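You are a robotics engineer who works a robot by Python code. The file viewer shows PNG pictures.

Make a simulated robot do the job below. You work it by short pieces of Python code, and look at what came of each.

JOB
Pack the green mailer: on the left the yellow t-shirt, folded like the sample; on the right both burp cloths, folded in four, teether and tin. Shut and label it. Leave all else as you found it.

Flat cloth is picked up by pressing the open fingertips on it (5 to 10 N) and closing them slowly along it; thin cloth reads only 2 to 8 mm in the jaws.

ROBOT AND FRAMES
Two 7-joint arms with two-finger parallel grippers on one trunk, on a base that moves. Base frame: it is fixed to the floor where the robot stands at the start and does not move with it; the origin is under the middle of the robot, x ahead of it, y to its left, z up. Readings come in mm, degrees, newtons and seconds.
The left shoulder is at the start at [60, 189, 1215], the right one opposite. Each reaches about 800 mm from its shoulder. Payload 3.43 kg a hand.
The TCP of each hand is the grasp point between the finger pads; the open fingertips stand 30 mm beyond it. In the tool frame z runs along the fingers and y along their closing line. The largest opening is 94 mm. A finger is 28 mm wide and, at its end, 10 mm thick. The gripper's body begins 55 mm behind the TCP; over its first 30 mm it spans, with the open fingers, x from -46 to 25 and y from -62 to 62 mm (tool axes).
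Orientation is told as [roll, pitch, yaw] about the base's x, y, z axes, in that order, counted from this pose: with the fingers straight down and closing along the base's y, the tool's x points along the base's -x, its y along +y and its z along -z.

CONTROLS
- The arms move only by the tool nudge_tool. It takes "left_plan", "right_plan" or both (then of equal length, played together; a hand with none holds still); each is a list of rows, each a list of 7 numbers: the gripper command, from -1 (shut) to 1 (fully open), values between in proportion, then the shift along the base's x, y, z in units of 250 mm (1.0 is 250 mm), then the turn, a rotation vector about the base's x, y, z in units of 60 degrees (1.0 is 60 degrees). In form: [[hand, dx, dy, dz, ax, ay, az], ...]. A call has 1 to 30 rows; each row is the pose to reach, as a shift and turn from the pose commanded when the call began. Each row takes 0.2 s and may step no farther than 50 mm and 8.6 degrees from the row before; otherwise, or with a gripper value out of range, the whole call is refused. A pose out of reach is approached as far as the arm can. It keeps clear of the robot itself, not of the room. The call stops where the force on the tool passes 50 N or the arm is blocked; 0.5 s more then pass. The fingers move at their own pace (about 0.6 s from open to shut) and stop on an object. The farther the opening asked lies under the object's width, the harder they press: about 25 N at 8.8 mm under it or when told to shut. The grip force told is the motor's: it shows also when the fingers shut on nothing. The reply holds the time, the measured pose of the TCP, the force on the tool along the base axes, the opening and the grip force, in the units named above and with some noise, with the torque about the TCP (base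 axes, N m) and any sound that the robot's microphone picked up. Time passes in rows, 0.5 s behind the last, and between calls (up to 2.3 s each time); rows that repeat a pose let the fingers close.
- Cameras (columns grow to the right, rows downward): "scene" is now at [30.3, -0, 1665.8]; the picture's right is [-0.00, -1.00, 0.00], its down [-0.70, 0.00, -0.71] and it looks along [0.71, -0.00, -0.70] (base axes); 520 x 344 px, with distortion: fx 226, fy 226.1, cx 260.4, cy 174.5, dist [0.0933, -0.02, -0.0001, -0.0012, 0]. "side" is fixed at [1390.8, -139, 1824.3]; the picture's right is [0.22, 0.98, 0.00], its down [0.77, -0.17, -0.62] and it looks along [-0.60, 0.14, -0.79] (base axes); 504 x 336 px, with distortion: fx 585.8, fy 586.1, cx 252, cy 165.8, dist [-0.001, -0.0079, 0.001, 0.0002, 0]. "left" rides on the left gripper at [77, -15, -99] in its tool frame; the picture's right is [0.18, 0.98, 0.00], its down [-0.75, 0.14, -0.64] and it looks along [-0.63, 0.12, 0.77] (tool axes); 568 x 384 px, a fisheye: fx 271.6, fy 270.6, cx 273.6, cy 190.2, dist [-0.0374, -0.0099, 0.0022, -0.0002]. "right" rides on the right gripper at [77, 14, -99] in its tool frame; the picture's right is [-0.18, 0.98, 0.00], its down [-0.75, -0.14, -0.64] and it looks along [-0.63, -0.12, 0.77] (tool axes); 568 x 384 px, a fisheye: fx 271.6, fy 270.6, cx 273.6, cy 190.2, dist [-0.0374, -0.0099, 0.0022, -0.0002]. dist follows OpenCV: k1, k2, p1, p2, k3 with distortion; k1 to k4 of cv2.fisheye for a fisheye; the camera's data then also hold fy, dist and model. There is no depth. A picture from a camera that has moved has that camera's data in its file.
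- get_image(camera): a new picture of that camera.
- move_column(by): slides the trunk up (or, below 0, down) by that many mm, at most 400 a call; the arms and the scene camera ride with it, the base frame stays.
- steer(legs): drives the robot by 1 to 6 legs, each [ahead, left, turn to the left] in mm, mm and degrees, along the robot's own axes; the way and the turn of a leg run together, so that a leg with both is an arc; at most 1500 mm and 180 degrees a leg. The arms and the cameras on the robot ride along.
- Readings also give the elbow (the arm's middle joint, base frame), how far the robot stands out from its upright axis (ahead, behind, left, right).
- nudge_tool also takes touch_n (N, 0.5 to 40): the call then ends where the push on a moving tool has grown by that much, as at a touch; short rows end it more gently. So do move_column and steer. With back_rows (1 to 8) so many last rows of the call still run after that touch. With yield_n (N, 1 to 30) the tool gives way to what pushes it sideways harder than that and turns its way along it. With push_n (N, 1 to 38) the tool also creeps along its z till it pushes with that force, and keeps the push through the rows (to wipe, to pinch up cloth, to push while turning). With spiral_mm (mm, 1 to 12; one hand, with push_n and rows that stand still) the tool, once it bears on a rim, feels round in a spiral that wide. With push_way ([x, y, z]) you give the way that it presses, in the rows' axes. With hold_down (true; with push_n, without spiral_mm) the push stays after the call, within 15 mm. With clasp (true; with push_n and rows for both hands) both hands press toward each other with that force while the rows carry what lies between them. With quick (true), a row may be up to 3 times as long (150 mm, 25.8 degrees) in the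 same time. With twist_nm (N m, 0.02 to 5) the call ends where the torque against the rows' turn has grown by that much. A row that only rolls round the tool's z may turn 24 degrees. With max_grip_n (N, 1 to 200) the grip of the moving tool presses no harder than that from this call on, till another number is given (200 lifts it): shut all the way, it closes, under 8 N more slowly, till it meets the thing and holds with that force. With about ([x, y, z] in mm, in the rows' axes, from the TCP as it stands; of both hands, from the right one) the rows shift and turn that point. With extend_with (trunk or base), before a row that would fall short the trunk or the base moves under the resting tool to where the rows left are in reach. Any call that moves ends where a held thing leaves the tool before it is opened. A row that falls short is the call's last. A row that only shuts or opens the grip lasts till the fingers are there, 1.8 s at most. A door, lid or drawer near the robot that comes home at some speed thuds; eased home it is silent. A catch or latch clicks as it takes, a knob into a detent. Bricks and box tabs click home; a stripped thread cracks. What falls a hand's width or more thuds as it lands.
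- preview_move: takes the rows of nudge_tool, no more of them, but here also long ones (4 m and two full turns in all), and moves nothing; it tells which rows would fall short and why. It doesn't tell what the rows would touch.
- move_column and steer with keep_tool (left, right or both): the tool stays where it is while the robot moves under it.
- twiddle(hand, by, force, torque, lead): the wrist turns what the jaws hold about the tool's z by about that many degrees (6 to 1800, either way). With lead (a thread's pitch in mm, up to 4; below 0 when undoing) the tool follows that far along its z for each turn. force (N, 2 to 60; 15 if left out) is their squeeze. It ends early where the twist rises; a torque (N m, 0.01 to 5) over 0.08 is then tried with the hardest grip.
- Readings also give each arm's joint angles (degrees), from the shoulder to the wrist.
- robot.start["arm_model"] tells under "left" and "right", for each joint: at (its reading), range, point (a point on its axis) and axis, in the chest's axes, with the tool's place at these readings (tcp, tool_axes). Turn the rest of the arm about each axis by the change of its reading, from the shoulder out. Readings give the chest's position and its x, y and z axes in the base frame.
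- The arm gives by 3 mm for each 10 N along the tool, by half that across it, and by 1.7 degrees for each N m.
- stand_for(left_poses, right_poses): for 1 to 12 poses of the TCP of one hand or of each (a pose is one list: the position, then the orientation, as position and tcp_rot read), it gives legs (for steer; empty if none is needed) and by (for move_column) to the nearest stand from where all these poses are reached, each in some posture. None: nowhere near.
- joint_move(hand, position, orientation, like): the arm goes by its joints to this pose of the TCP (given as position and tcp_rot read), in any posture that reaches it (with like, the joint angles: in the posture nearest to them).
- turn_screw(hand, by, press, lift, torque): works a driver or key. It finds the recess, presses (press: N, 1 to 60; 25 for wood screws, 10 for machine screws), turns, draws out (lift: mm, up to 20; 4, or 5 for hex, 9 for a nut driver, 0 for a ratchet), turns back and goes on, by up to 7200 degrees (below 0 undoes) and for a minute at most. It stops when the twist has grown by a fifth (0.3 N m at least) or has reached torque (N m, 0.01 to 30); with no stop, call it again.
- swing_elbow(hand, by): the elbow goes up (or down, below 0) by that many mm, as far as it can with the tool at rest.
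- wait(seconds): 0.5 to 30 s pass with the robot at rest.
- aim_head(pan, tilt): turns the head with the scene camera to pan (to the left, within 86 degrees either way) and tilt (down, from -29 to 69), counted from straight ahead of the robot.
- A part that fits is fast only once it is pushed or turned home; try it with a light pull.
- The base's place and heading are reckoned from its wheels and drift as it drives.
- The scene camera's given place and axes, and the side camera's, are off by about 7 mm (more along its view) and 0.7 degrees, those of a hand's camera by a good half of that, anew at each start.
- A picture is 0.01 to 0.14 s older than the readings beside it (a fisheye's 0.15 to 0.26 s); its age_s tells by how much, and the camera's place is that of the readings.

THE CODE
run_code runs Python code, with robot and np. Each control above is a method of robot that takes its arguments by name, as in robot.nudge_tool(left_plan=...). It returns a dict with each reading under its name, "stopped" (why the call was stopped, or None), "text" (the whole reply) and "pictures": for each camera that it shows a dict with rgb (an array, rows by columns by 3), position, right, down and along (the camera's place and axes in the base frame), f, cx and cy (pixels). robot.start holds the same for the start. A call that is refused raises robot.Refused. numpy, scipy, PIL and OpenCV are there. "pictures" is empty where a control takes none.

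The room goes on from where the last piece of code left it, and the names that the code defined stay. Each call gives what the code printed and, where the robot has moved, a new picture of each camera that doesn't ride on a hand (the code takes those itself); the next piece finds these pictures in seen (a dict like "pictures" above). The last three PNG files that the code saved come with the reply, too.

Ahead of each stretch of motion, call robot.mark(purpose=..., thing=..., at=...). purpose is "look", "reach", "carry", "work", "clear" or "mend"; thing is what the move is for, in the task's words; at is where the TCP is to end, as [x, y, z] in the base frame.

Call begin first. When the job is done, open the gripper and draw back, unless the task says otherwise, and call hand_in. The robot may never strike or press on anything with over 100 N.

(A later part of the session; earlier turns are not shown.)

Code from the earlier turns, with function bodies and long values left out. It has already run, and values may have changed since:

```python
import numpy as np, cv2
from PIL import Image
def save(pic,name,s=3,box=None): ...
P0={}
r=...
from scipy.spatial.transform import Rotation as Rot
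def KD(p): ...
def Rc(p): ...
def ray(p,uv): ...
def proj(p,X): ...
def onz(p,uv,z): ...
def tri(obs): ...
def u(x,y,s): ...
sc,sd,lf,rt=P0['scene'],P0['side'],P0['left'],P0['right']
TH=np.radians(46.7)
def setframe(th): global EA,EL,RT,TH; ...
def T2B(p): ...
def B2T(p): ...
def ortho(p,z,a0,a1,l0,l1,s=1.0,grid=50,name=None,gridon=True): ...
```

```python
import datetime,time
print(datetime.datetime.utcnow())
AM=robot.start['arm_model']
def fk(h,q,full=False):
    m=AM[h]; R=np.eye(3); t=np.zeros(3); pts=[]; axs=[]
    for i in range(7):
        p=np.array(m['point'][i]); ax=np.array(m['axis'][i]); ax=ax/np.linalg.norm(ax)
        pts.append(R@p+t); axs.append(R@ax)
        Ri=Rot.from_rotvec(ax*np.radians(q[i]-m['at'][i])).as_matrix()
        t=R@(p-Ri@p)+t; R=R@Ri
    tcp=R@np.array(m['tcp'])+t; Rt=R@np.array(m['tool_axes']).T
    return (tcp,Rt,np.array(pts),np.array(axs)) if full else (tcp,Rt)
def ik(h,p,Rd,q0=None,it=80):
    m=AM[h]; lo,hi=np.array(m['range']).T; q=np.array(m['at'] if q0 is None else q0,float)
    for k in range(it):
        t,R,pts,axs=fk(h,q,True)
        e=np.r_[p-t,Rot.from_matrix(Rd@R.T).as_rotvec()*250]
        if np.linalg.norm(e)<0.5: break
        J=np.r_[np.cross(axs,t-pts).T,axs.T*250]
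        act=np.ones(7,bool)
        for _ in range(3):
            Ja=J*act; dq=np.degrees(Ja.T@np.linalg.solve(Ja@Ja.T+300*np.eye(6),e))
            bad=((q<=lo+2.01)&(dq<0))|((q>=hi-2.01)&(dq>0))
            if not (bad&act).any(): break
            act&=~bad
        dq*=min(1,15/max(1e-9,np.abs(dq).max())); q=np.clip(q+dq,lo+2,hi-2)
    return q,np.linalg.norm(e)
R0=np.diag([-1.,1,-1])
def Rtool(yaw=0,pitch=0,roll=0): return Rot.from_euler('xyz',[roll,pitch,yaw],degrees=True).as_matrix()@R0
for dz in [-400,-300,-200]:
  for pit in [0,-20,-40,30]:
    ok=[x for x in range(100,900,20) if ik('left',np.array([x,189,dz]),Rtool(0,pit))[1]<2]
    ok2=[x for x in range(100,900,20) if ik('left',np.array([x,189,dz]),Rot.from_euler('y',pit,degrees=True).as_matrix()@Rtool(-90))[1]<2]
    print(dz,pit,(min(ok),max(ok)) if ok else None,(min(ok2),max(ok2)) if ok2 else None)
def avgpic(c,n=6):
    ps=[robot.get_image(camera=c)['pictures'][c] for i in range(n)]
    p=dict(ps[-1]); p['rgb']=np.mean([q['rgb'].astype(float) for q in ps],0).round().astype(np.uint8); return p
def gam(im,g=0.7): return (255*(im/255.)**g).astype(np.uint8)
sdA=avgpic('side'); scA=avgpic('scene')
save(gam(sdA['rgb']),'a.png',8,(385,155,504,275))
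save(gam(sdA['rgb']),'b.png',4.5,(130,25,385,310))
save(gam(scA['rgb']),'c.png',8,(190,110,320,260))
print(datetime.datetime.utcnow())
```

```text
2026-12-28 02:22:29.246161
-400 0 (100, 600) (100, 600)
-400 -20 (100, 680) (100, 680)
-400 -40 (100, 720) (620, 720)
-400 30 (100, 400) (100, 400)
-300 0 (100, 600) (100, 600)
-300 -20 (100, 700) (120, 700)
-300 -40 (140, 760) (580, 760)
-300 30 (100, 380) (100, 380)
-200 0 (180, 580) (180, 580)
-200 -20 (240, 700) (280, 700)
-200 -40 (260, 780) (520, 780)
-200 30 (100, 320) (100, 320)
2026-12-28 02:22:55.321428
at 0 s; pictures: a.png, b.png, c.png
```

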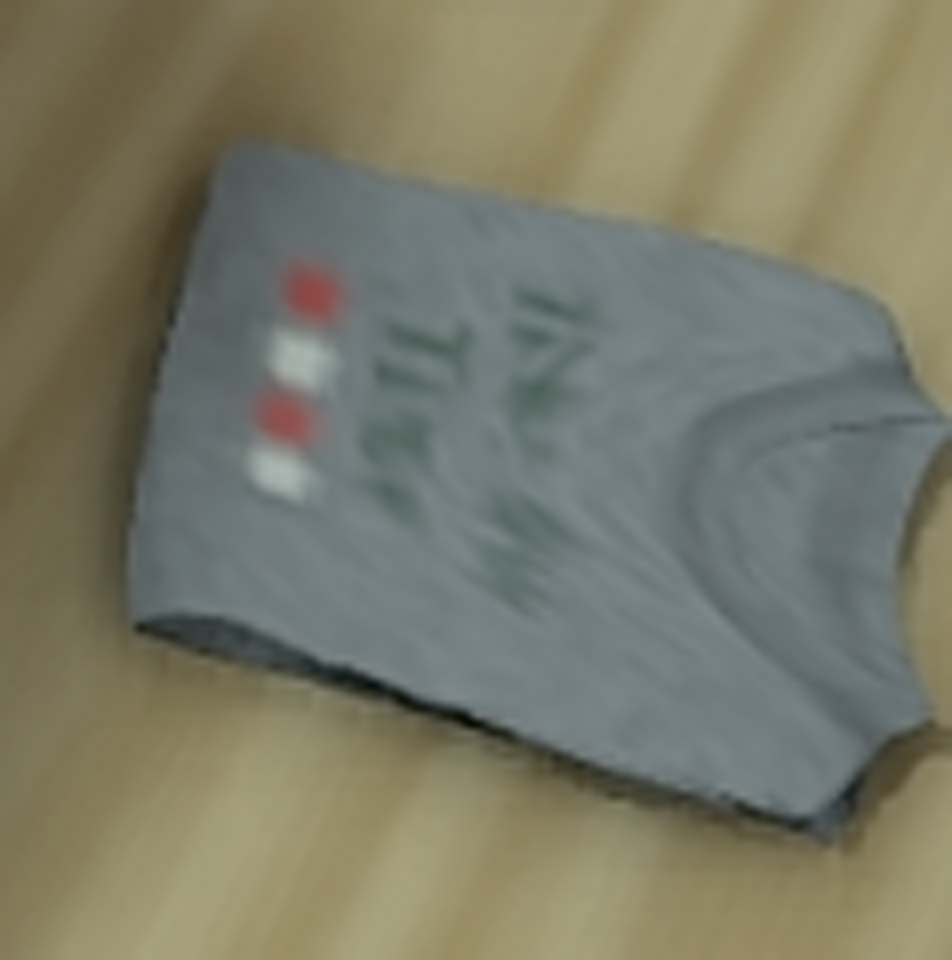

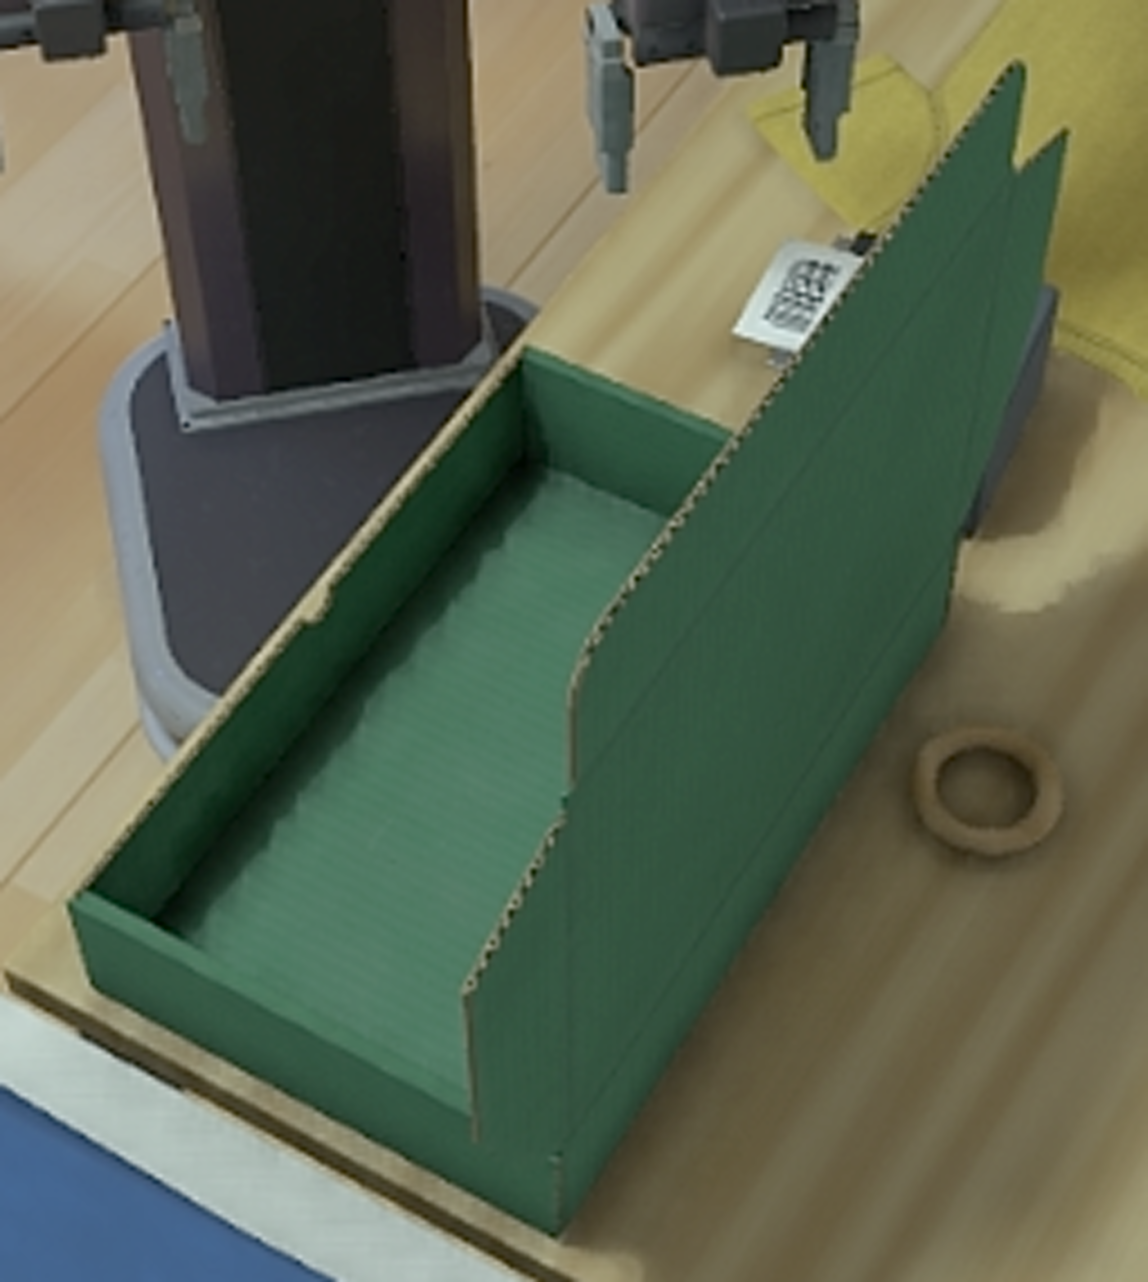

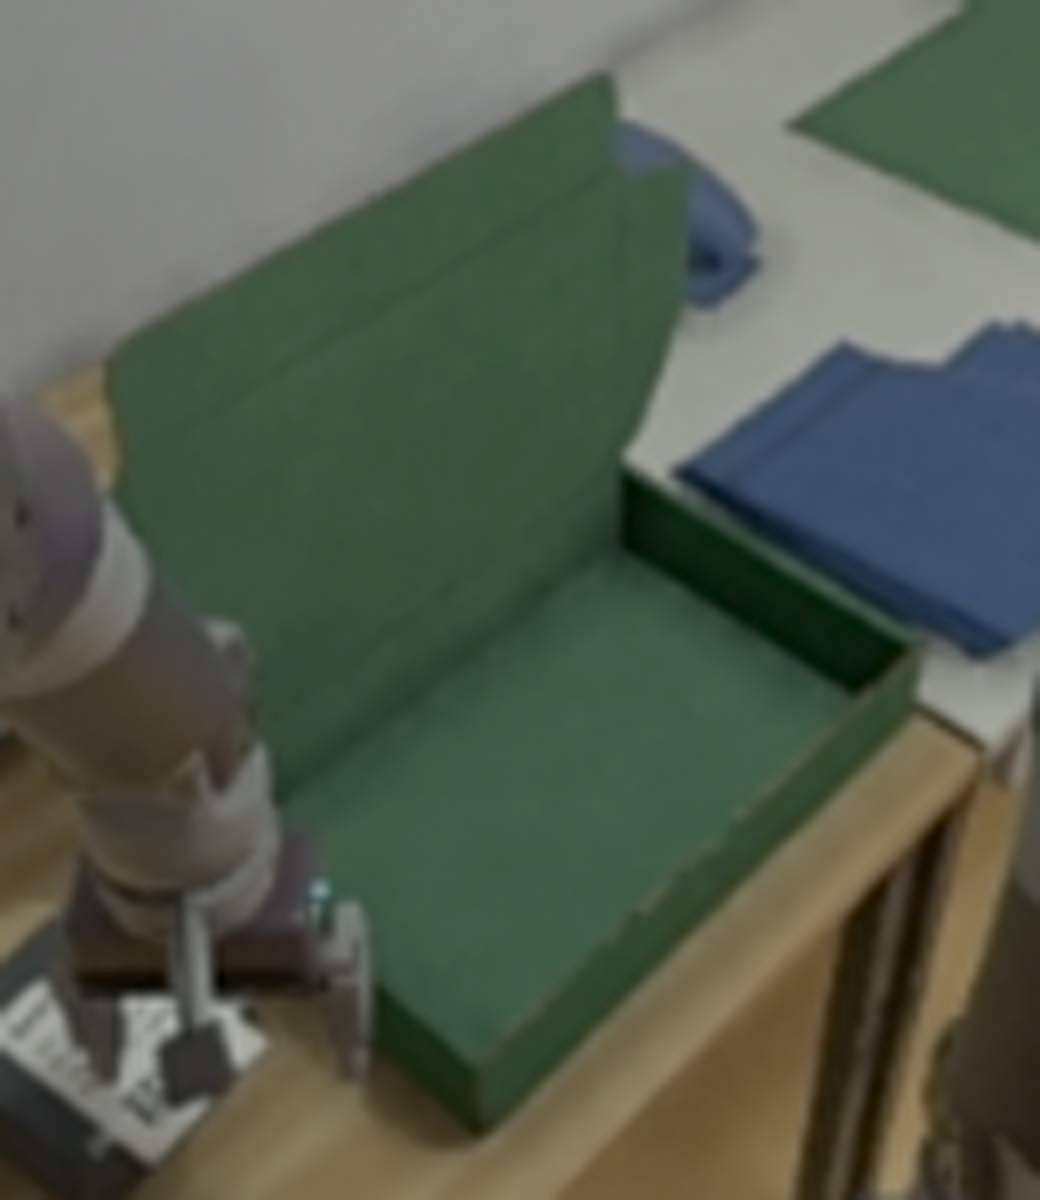

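```python
from scipy.spatial.transform import Slerp
S=dict(robot.start)
GR={'left':94.,'right':94.}
def upd(r):
    global S
    for k,v in r.items():
        if k!='pictures': S[k]=v
    return r
def poseB(h):
    return np.array(S[h+'_position'],float), Rot.from_euler('xyz',S[h+'_tcp_rot'],degrees=True).as_matrix()@R0
def poseT(h):
    p,R=poseB(h); return B2T(p), RT.T@R
def g2c(w): return float(np.clip(w/47.-1,-1,1))
def rowB(h,p,R,w,base=None):
    p0,Rr=base if base is not None else poseB(h)
    return [g2c(w)]+list((np.array(p)-p0)/250)+list(Rot.from_matrix(R@Rr.T).as_rotvec(degrees=True)/60)
def Ry(d): return Rot.from_euler('y',d,degrees=True).as_matrix()
def Rx(d): return Rot.from_euler('x',d,degrees=True).as_matrix()
def Rz(d): return Rot.from_euler('z',d,degrees=True).as_matrix()
def prevB(h,poses):
    r=robot.preview_move(**{h+'_plan':[rowB(h,p,R,94) for p,R in poses]}); return r['text']
print(prevB('right',[((165,-110,900),Rtool(90)),((165,-110,817),Rtool(90)),((290,-110,930),Ry(15)@Rtool(90)),((410,-110,840),Ry(30)@Rtool(90))]))
print(prevB('left',[((255,175,900),Rtool(-90)),((255,175,817),Rtool(-90)),((300,175,870),Ry(20)@Rtool(-90)),((350,175,835),Ry(40)@Rtool(-90))]))
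print(prevB('right',[((605,-110,900),Rtool(90)),((605,-110,817),Rtool(90)),((360,-110,840),Ry(-45)@Rtool(90))]))
print(prevB('left',[((520,175,900),Rtool(-90)),((520,175,817),Rtool(-90)),((420,175,835),Ry(-45)@Rtool(-90))]))
```

```text
right hand would fall short: row 1, 2, 3, 4 (row 1: the arm would meet the robot's body; short by 105.0 mm and 58.0 degrees; another posture of the arm reaches the last pose; with extend_with the robot looks for a place from which the rows are in reach)
left hand would fall short: row 3 (row 3: the arm can't take that pose from this posture; short by 29.0 mm and 9.0 degrees; another posture of the arm reaches the last pose; with extend_with the robot looks for a place from which the rows are in reach)
right hand would fall short: row 3 (row 3: joint 3 at its end (1 is at the shoulder); short by 110.0 mm and 22.0 degrees; another posture of the arm reaches the last pose; with extend_with the robot looks for a place from which the rows are in reach)
every row is in reach
at 0 s; pictures: scene, side
```

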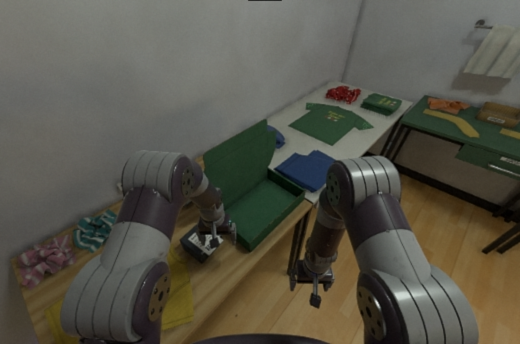

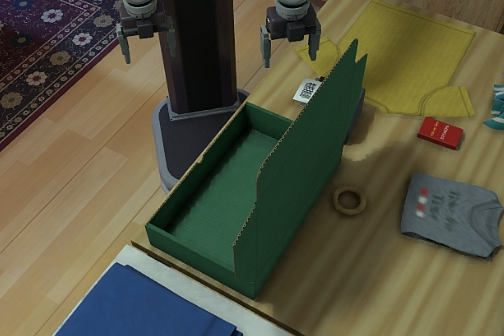

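```python
for y in [-110,-190,-30]:
  for x in [200,230,260,290]:
    print(y,x,prevB('right',[((x,y,900),Rtool(90)),((x,y,817),Rtool(90))])[:130])
for x in [180,210,240]:
    print('L',x,prevB('left',[((x,190,900),Rtool(-90)),((x,190,817),Rtool(-90))])[:130])
```

```text
-110 200 right hand would fall short: row 1 (row 1: the arm would meet the robot's body; short by 54.0 mm and 37.0 degrees; another posture
-110 230 every row is in reach
-110 260 every row is in reach
-110 290 every row is in reach
-190 200 every row is in reach
-190 230 every row is in reach
-190 260 every row is in reach
-190 290 every row is in reach
-30 200 right hand would fall short: row 1 (row 1: the arm would meet the robot's body; short by 73.0 mm and 38.0 degrees; another posture
-30 230 every row is in reach
-30 260 every row is in reach
-30 290 every row is in reach
L 180 left hand would fall short: row 1, 2 (row 1: the arm would meet the robot's body; short by 19.0 mm and 6.0 degrees; the last pose 
L 210 every row is in reach
L 240 every row is in reach
at 0 s; pictures: scene, side
```

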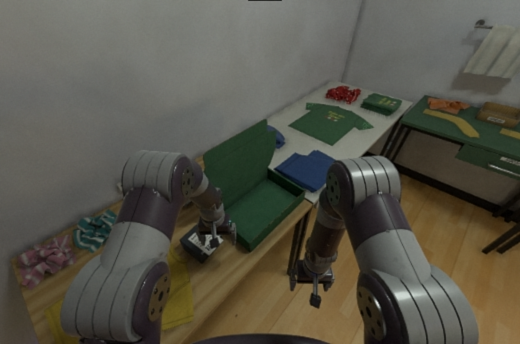

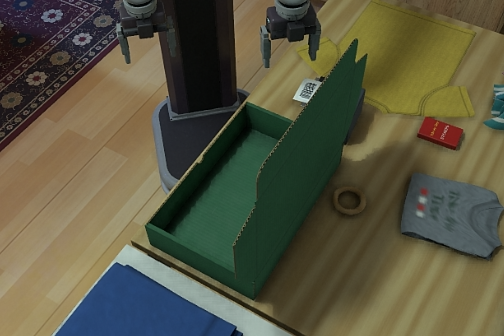

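```python
def basepose():
    x,y,hd=S['robot x, y, heading']; return np.array([x,y]),hd
def leg_to(a,l,head=None):
    p,hd=basepose(); head=np.degrees(TH) if head is None else head
    d=T2B([a,l,0])[:2]-p; d=Rz(-hd)[:2,:2]@d; th=np.radians(head-hd)
    if abs(th)>1e-3:
        V=np.array([[np.sin(th),-(1-np.cos(th))],[1-np.cos(th),np.sin(th)]])/th; d=np.linalg.solve(V,d)
    return [float(d[0]),float(d[1]),float(np.degrees(th))]
def mark(purpose,thing,atT): robot.mark(purpose=purpose,thing=thing,at=[float(v) for v in T2B(atT).round(0)])
def status(r=None):
    if r is not None:
        if r.get('stopped'): print('STOPPED:',r['stopped'])
        for ln in r['text'].split('\n'):
            if not any(ln.startswith(k) for k in ['clock','left_','right_','trunk travel','robot x','stands out','chest','head pan']): print('  |',ln)
    for h in ['left','right']:
        p,R=poseT(h); e=Rot.from_matrix(R@R0.T).as_euler('xyz',degrees=True)
        print(h,'T',p.round(1),'rpy',e.round(1),'z-axis',R[:,2].round(2),'F',B2T(S[h+'_force']).round(1),'w',S[h+'_grip_width'],'gf',S[h+'_grip_force'],'q',np.round(S[h+'_joint angles']).astype(int))
    p,hd=basepose(); print('base',B2T([p[0],p[1],0])[:2].round(1),round(hd-np.degrees(TH),2),'chest z',S['chest position'][2],'t',S['clock'])
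leg=leg_to(135,130); print(leg)
mark('reach','yellow t-shirt',(135+317,130-155,934))
t0=time.time()
r=upd(robot.steer(legs=[leg])); status(r); print(time.time()-t0)
def look(cs=('left','right','scene','side'),n=3):
    return {c:avgpic(c,n) for c in cs}
P=look()
save(gam(P['scene']['rgb']),'scene.png',3); save(P['left'],'left.png',2.5); save(P['right'],'right.png',2.5)
```

```text
[75.14310388121463, 178.61298552567706, 46.900000000000006]
STOPPED: stopped in leg 1: the robot was blocked (the scanner: something stands in the base's way); the commanded pose is now the measured one
  | stops so far: 1
  | stopped in leg 1: the robot was blocked (the scanner: something stands in the base's way); the commanded pose is now the measured one
left T [575.2 103.6 974.1] rpy [ -0.1   0.2 -14.6] z-axis [-0. -0. -1.] F [-0.1 -0.1  0.1] w 94.0 gf 0.1 q [-6 32 24 97  0 26  6]
right T [ 373.8 -153.6  934.5] rpy [  0.   -0.1 -15. ] z-axis [ 0. -0. -1.] F [0.  0.  0.2] w 94.0 gf 0.0 q [ -8  24  35 120   0   0   8]
base [107.4  78.7] -14.8 chest z 1215.1 t 6.1
9.409158945083618
at 6 s; pictures: scene, side, scene.png, left.png, right.png
```

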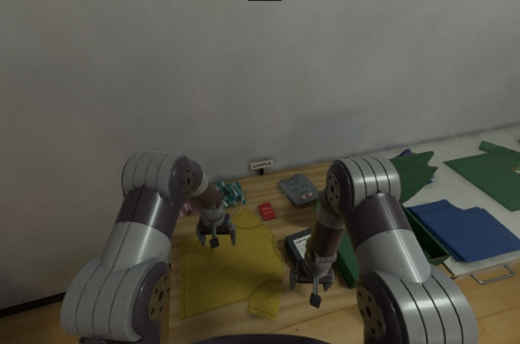

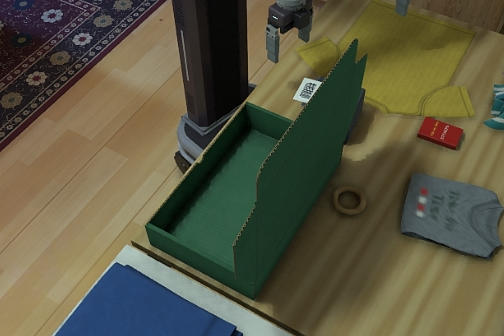

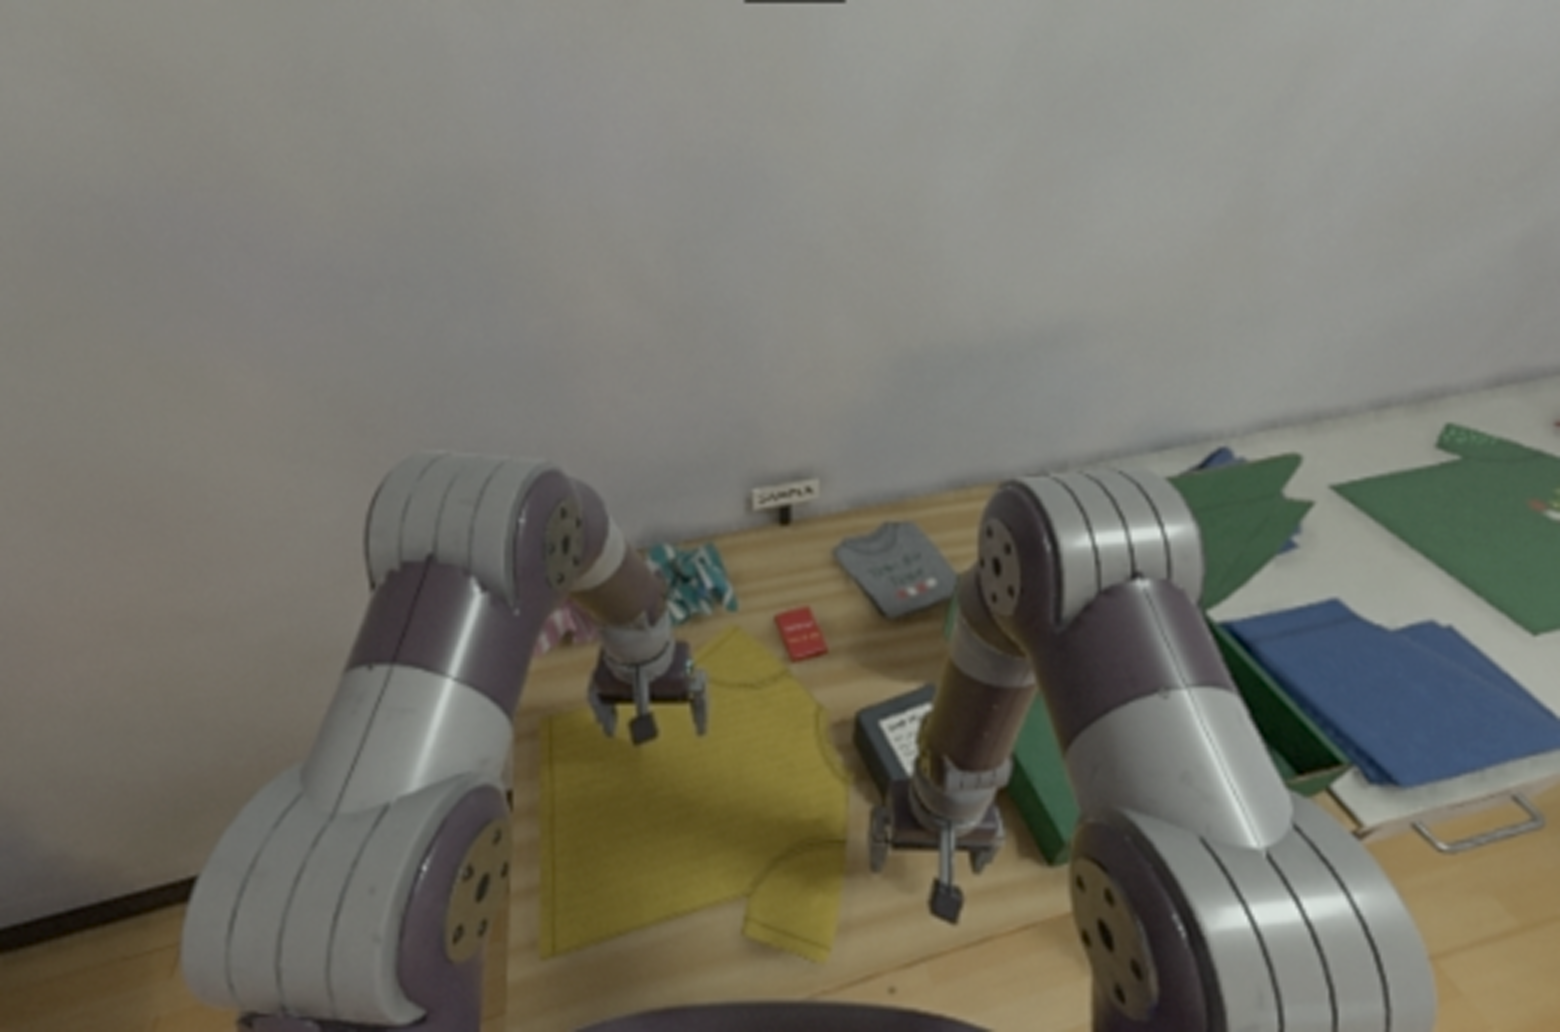

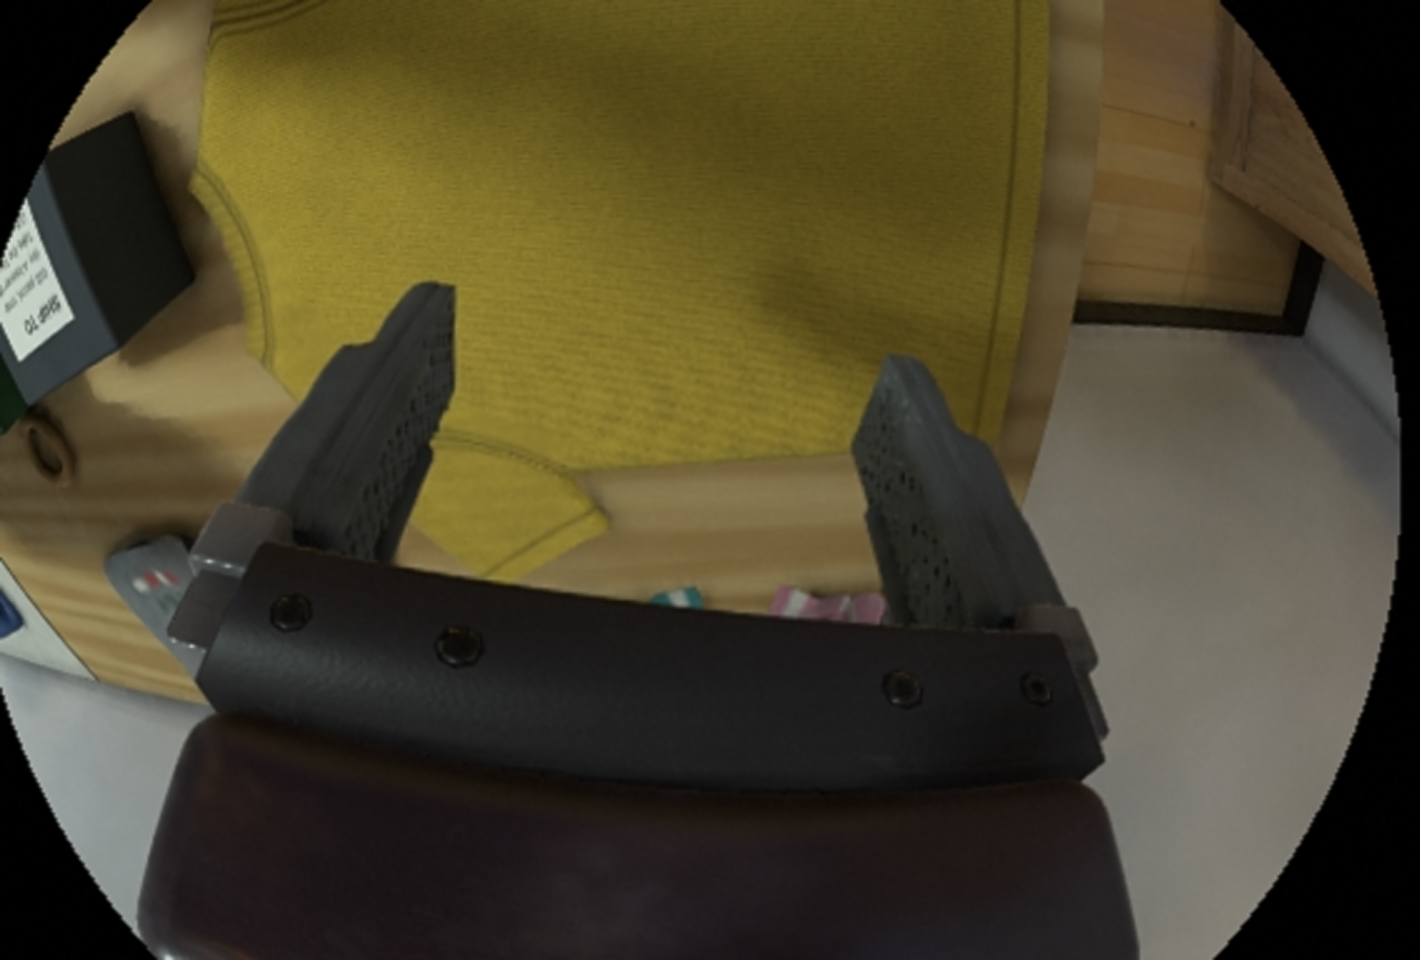

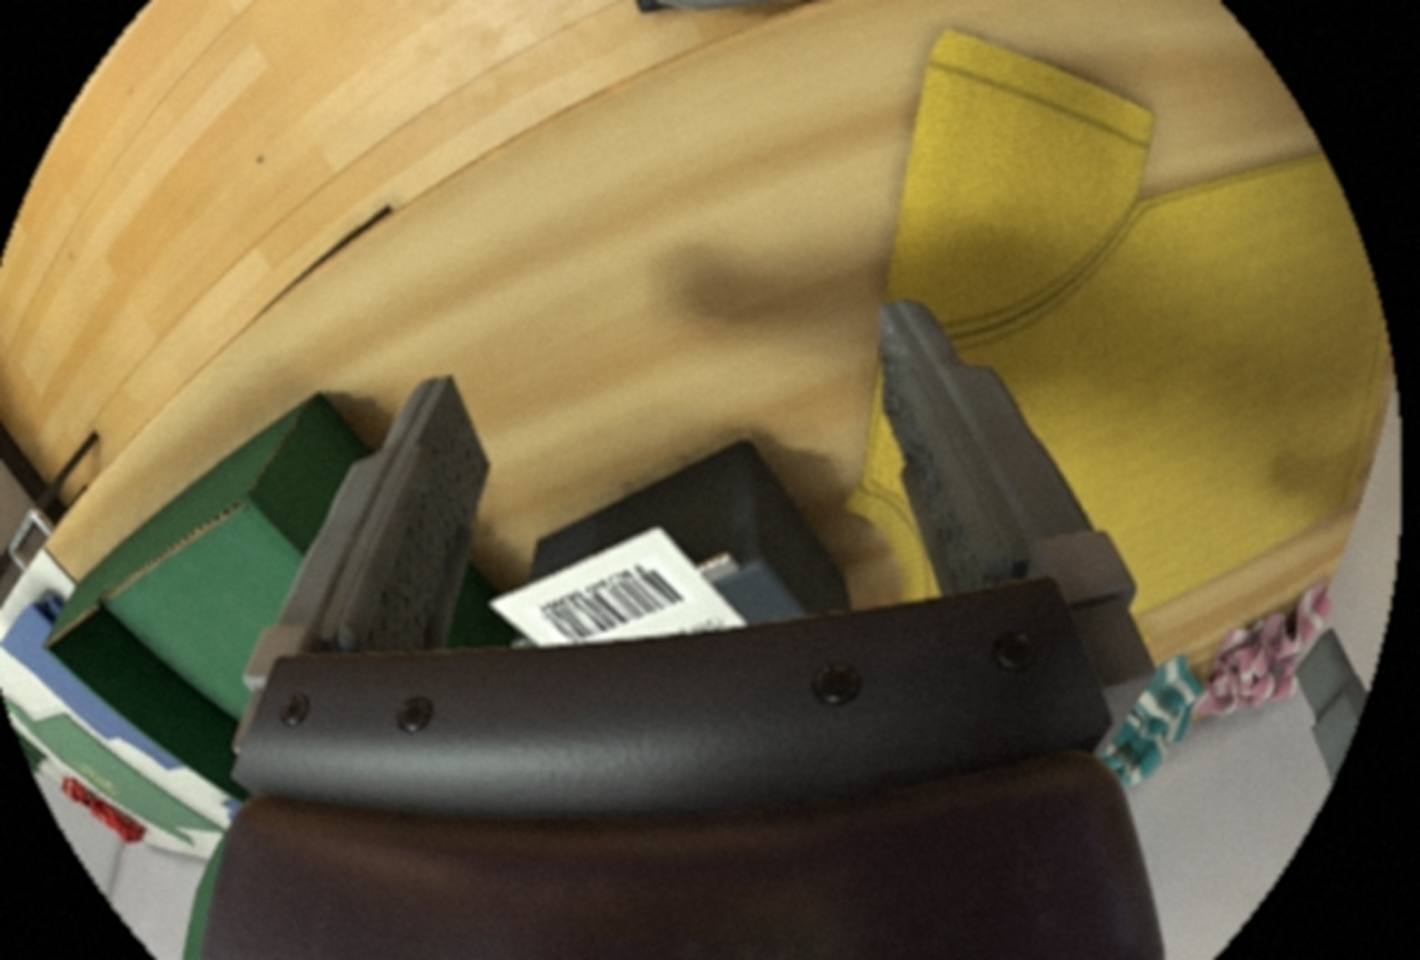

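```python
print('right leg foot',B2T(onz(P0['right'],u(692,312,2.5),0)), 'neighbour',B2T(onz(P0['right'],u(667,342,2.5),0)))
print('left leg foot?',B2T(onz(P0['right'],u(1236,152,2.5),0)))
print('scene foot',B2T(onz(P0['scene'],u(868,822,3),0)))
rA=P0['right']
save(gam(rA['rgb']),'a.png',6,(400,0,568,130))
def orthoB(p,z,x0,x1,y0,y1,s=1.0,name=None):
    th=TH; setframe(0); im=ortho(p,z,x0,x1,y0,y1,s,name=name); setframe(th); return im
q=dict(sdA); q['rgb']=gam(q['rgb'])
orthoB(q,200,-400,400,-400,400,1.2,name='b.png')
q=dict(P['side']); q['rgb']=gam(q['rgb']); save(q,'c.png',3)
print(S['stands out'])
```

```text
right leg foot [[ 346.4814228  -692.93425112    0.        ]] neighbour [[ 341.70490387 -765.3036846     0.        ]]
left leg foot? [[990.00715409 262.95061437   0.        ]]
scene foot [[ 332.87296838 -653.90295637    0.        ]]
[490.0, 260.0, 260.0, 260.0]
at 6 s; pictures: a.png, b.png, c.png
```

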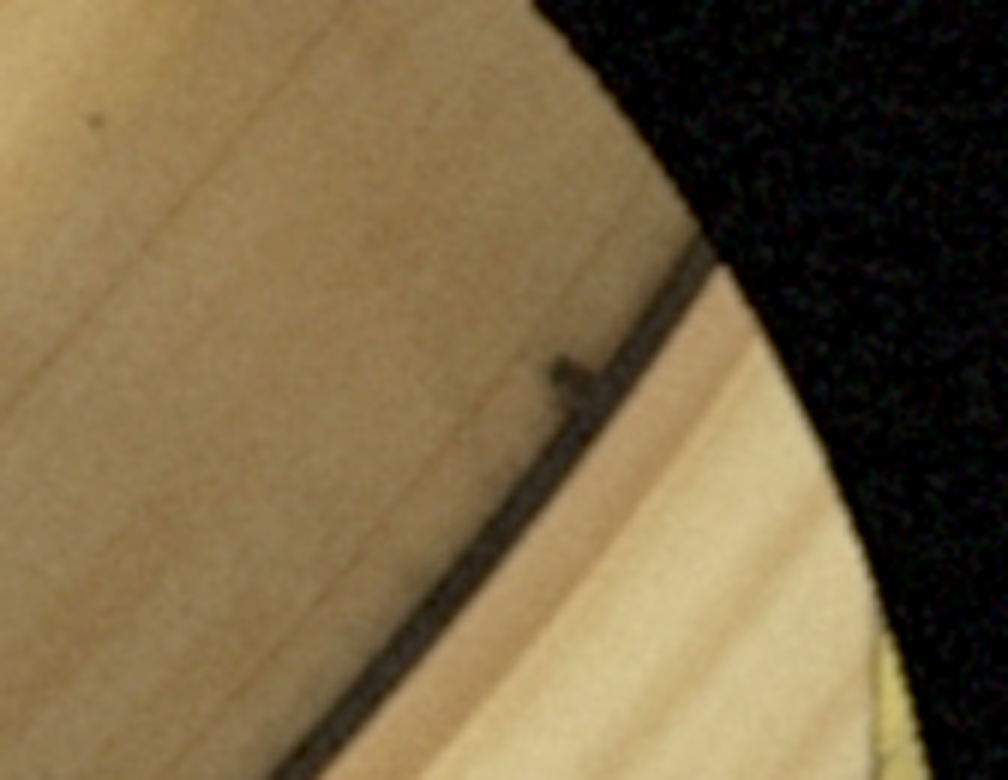

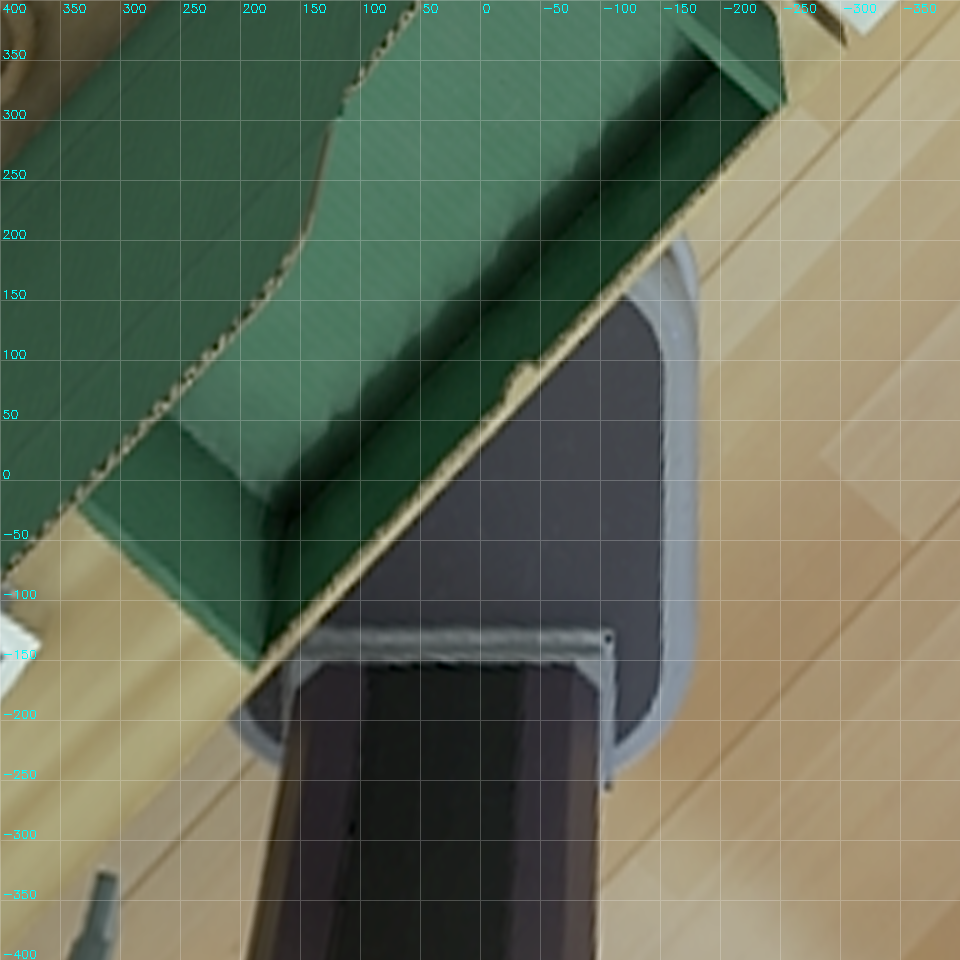

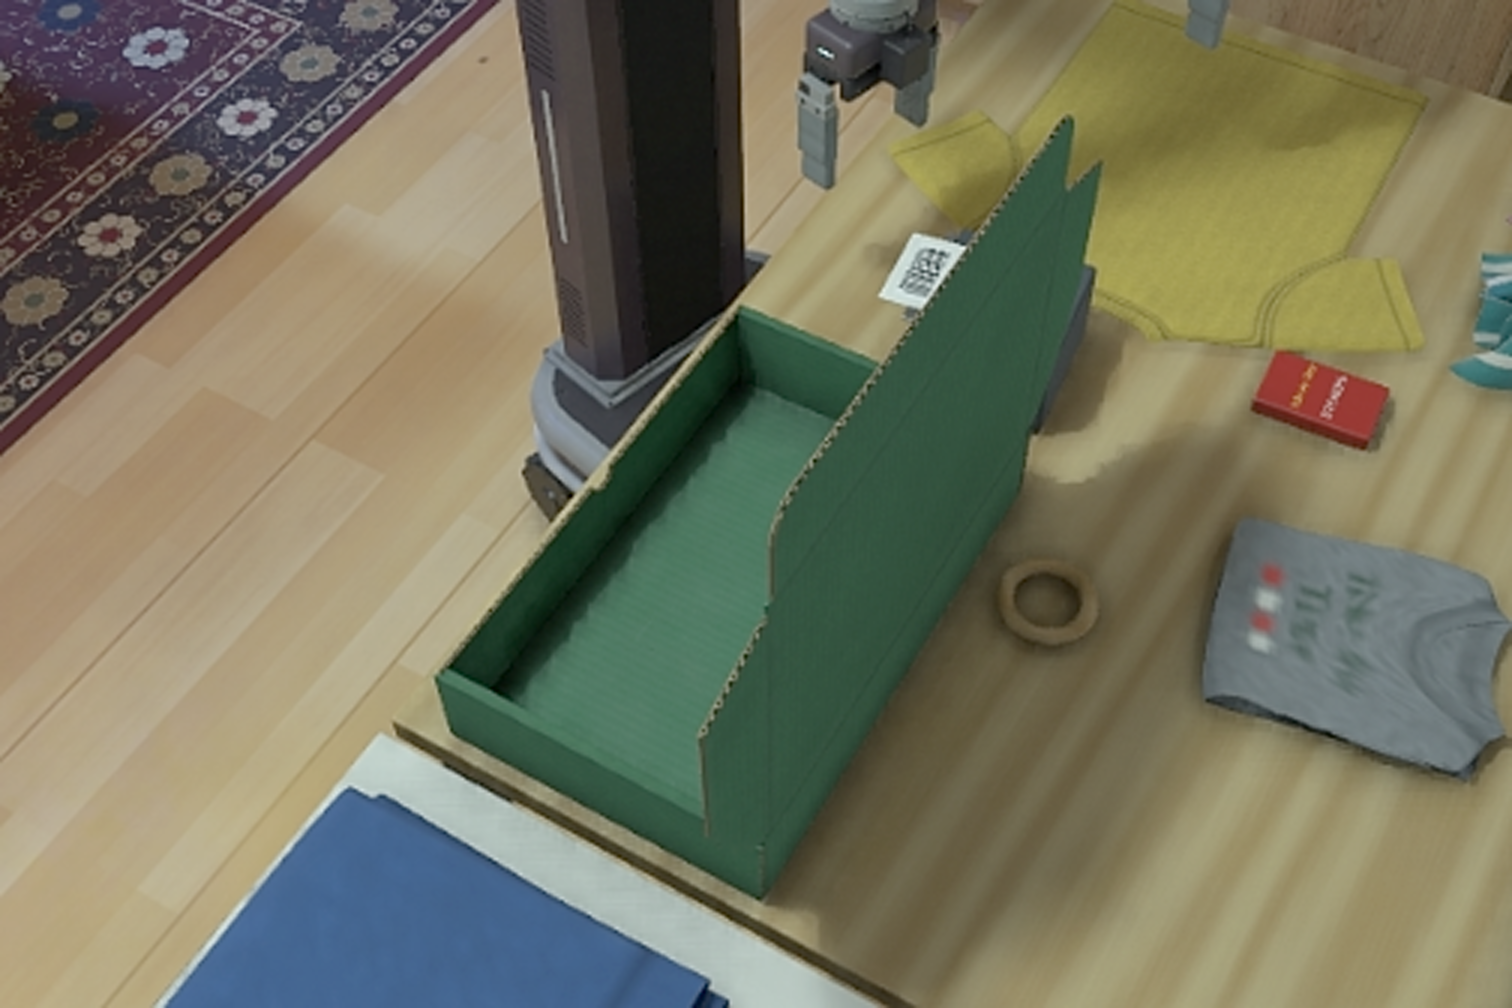

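```python
P1=P
ortho(P['left'],789,300,860,-200,360,1.8,name='o1.png')
ortho(P['right'],789,300,860,-200,360,1.8,name='o2.png')
q=dict(P['scene']); q['rgb']=gam(q['rgb'])
ortho(q,789,280,1060,-460,360,1.3,name='o3.png');
```

```text
at 6 s; pictures: o1.png, o2.png, o3.png
```

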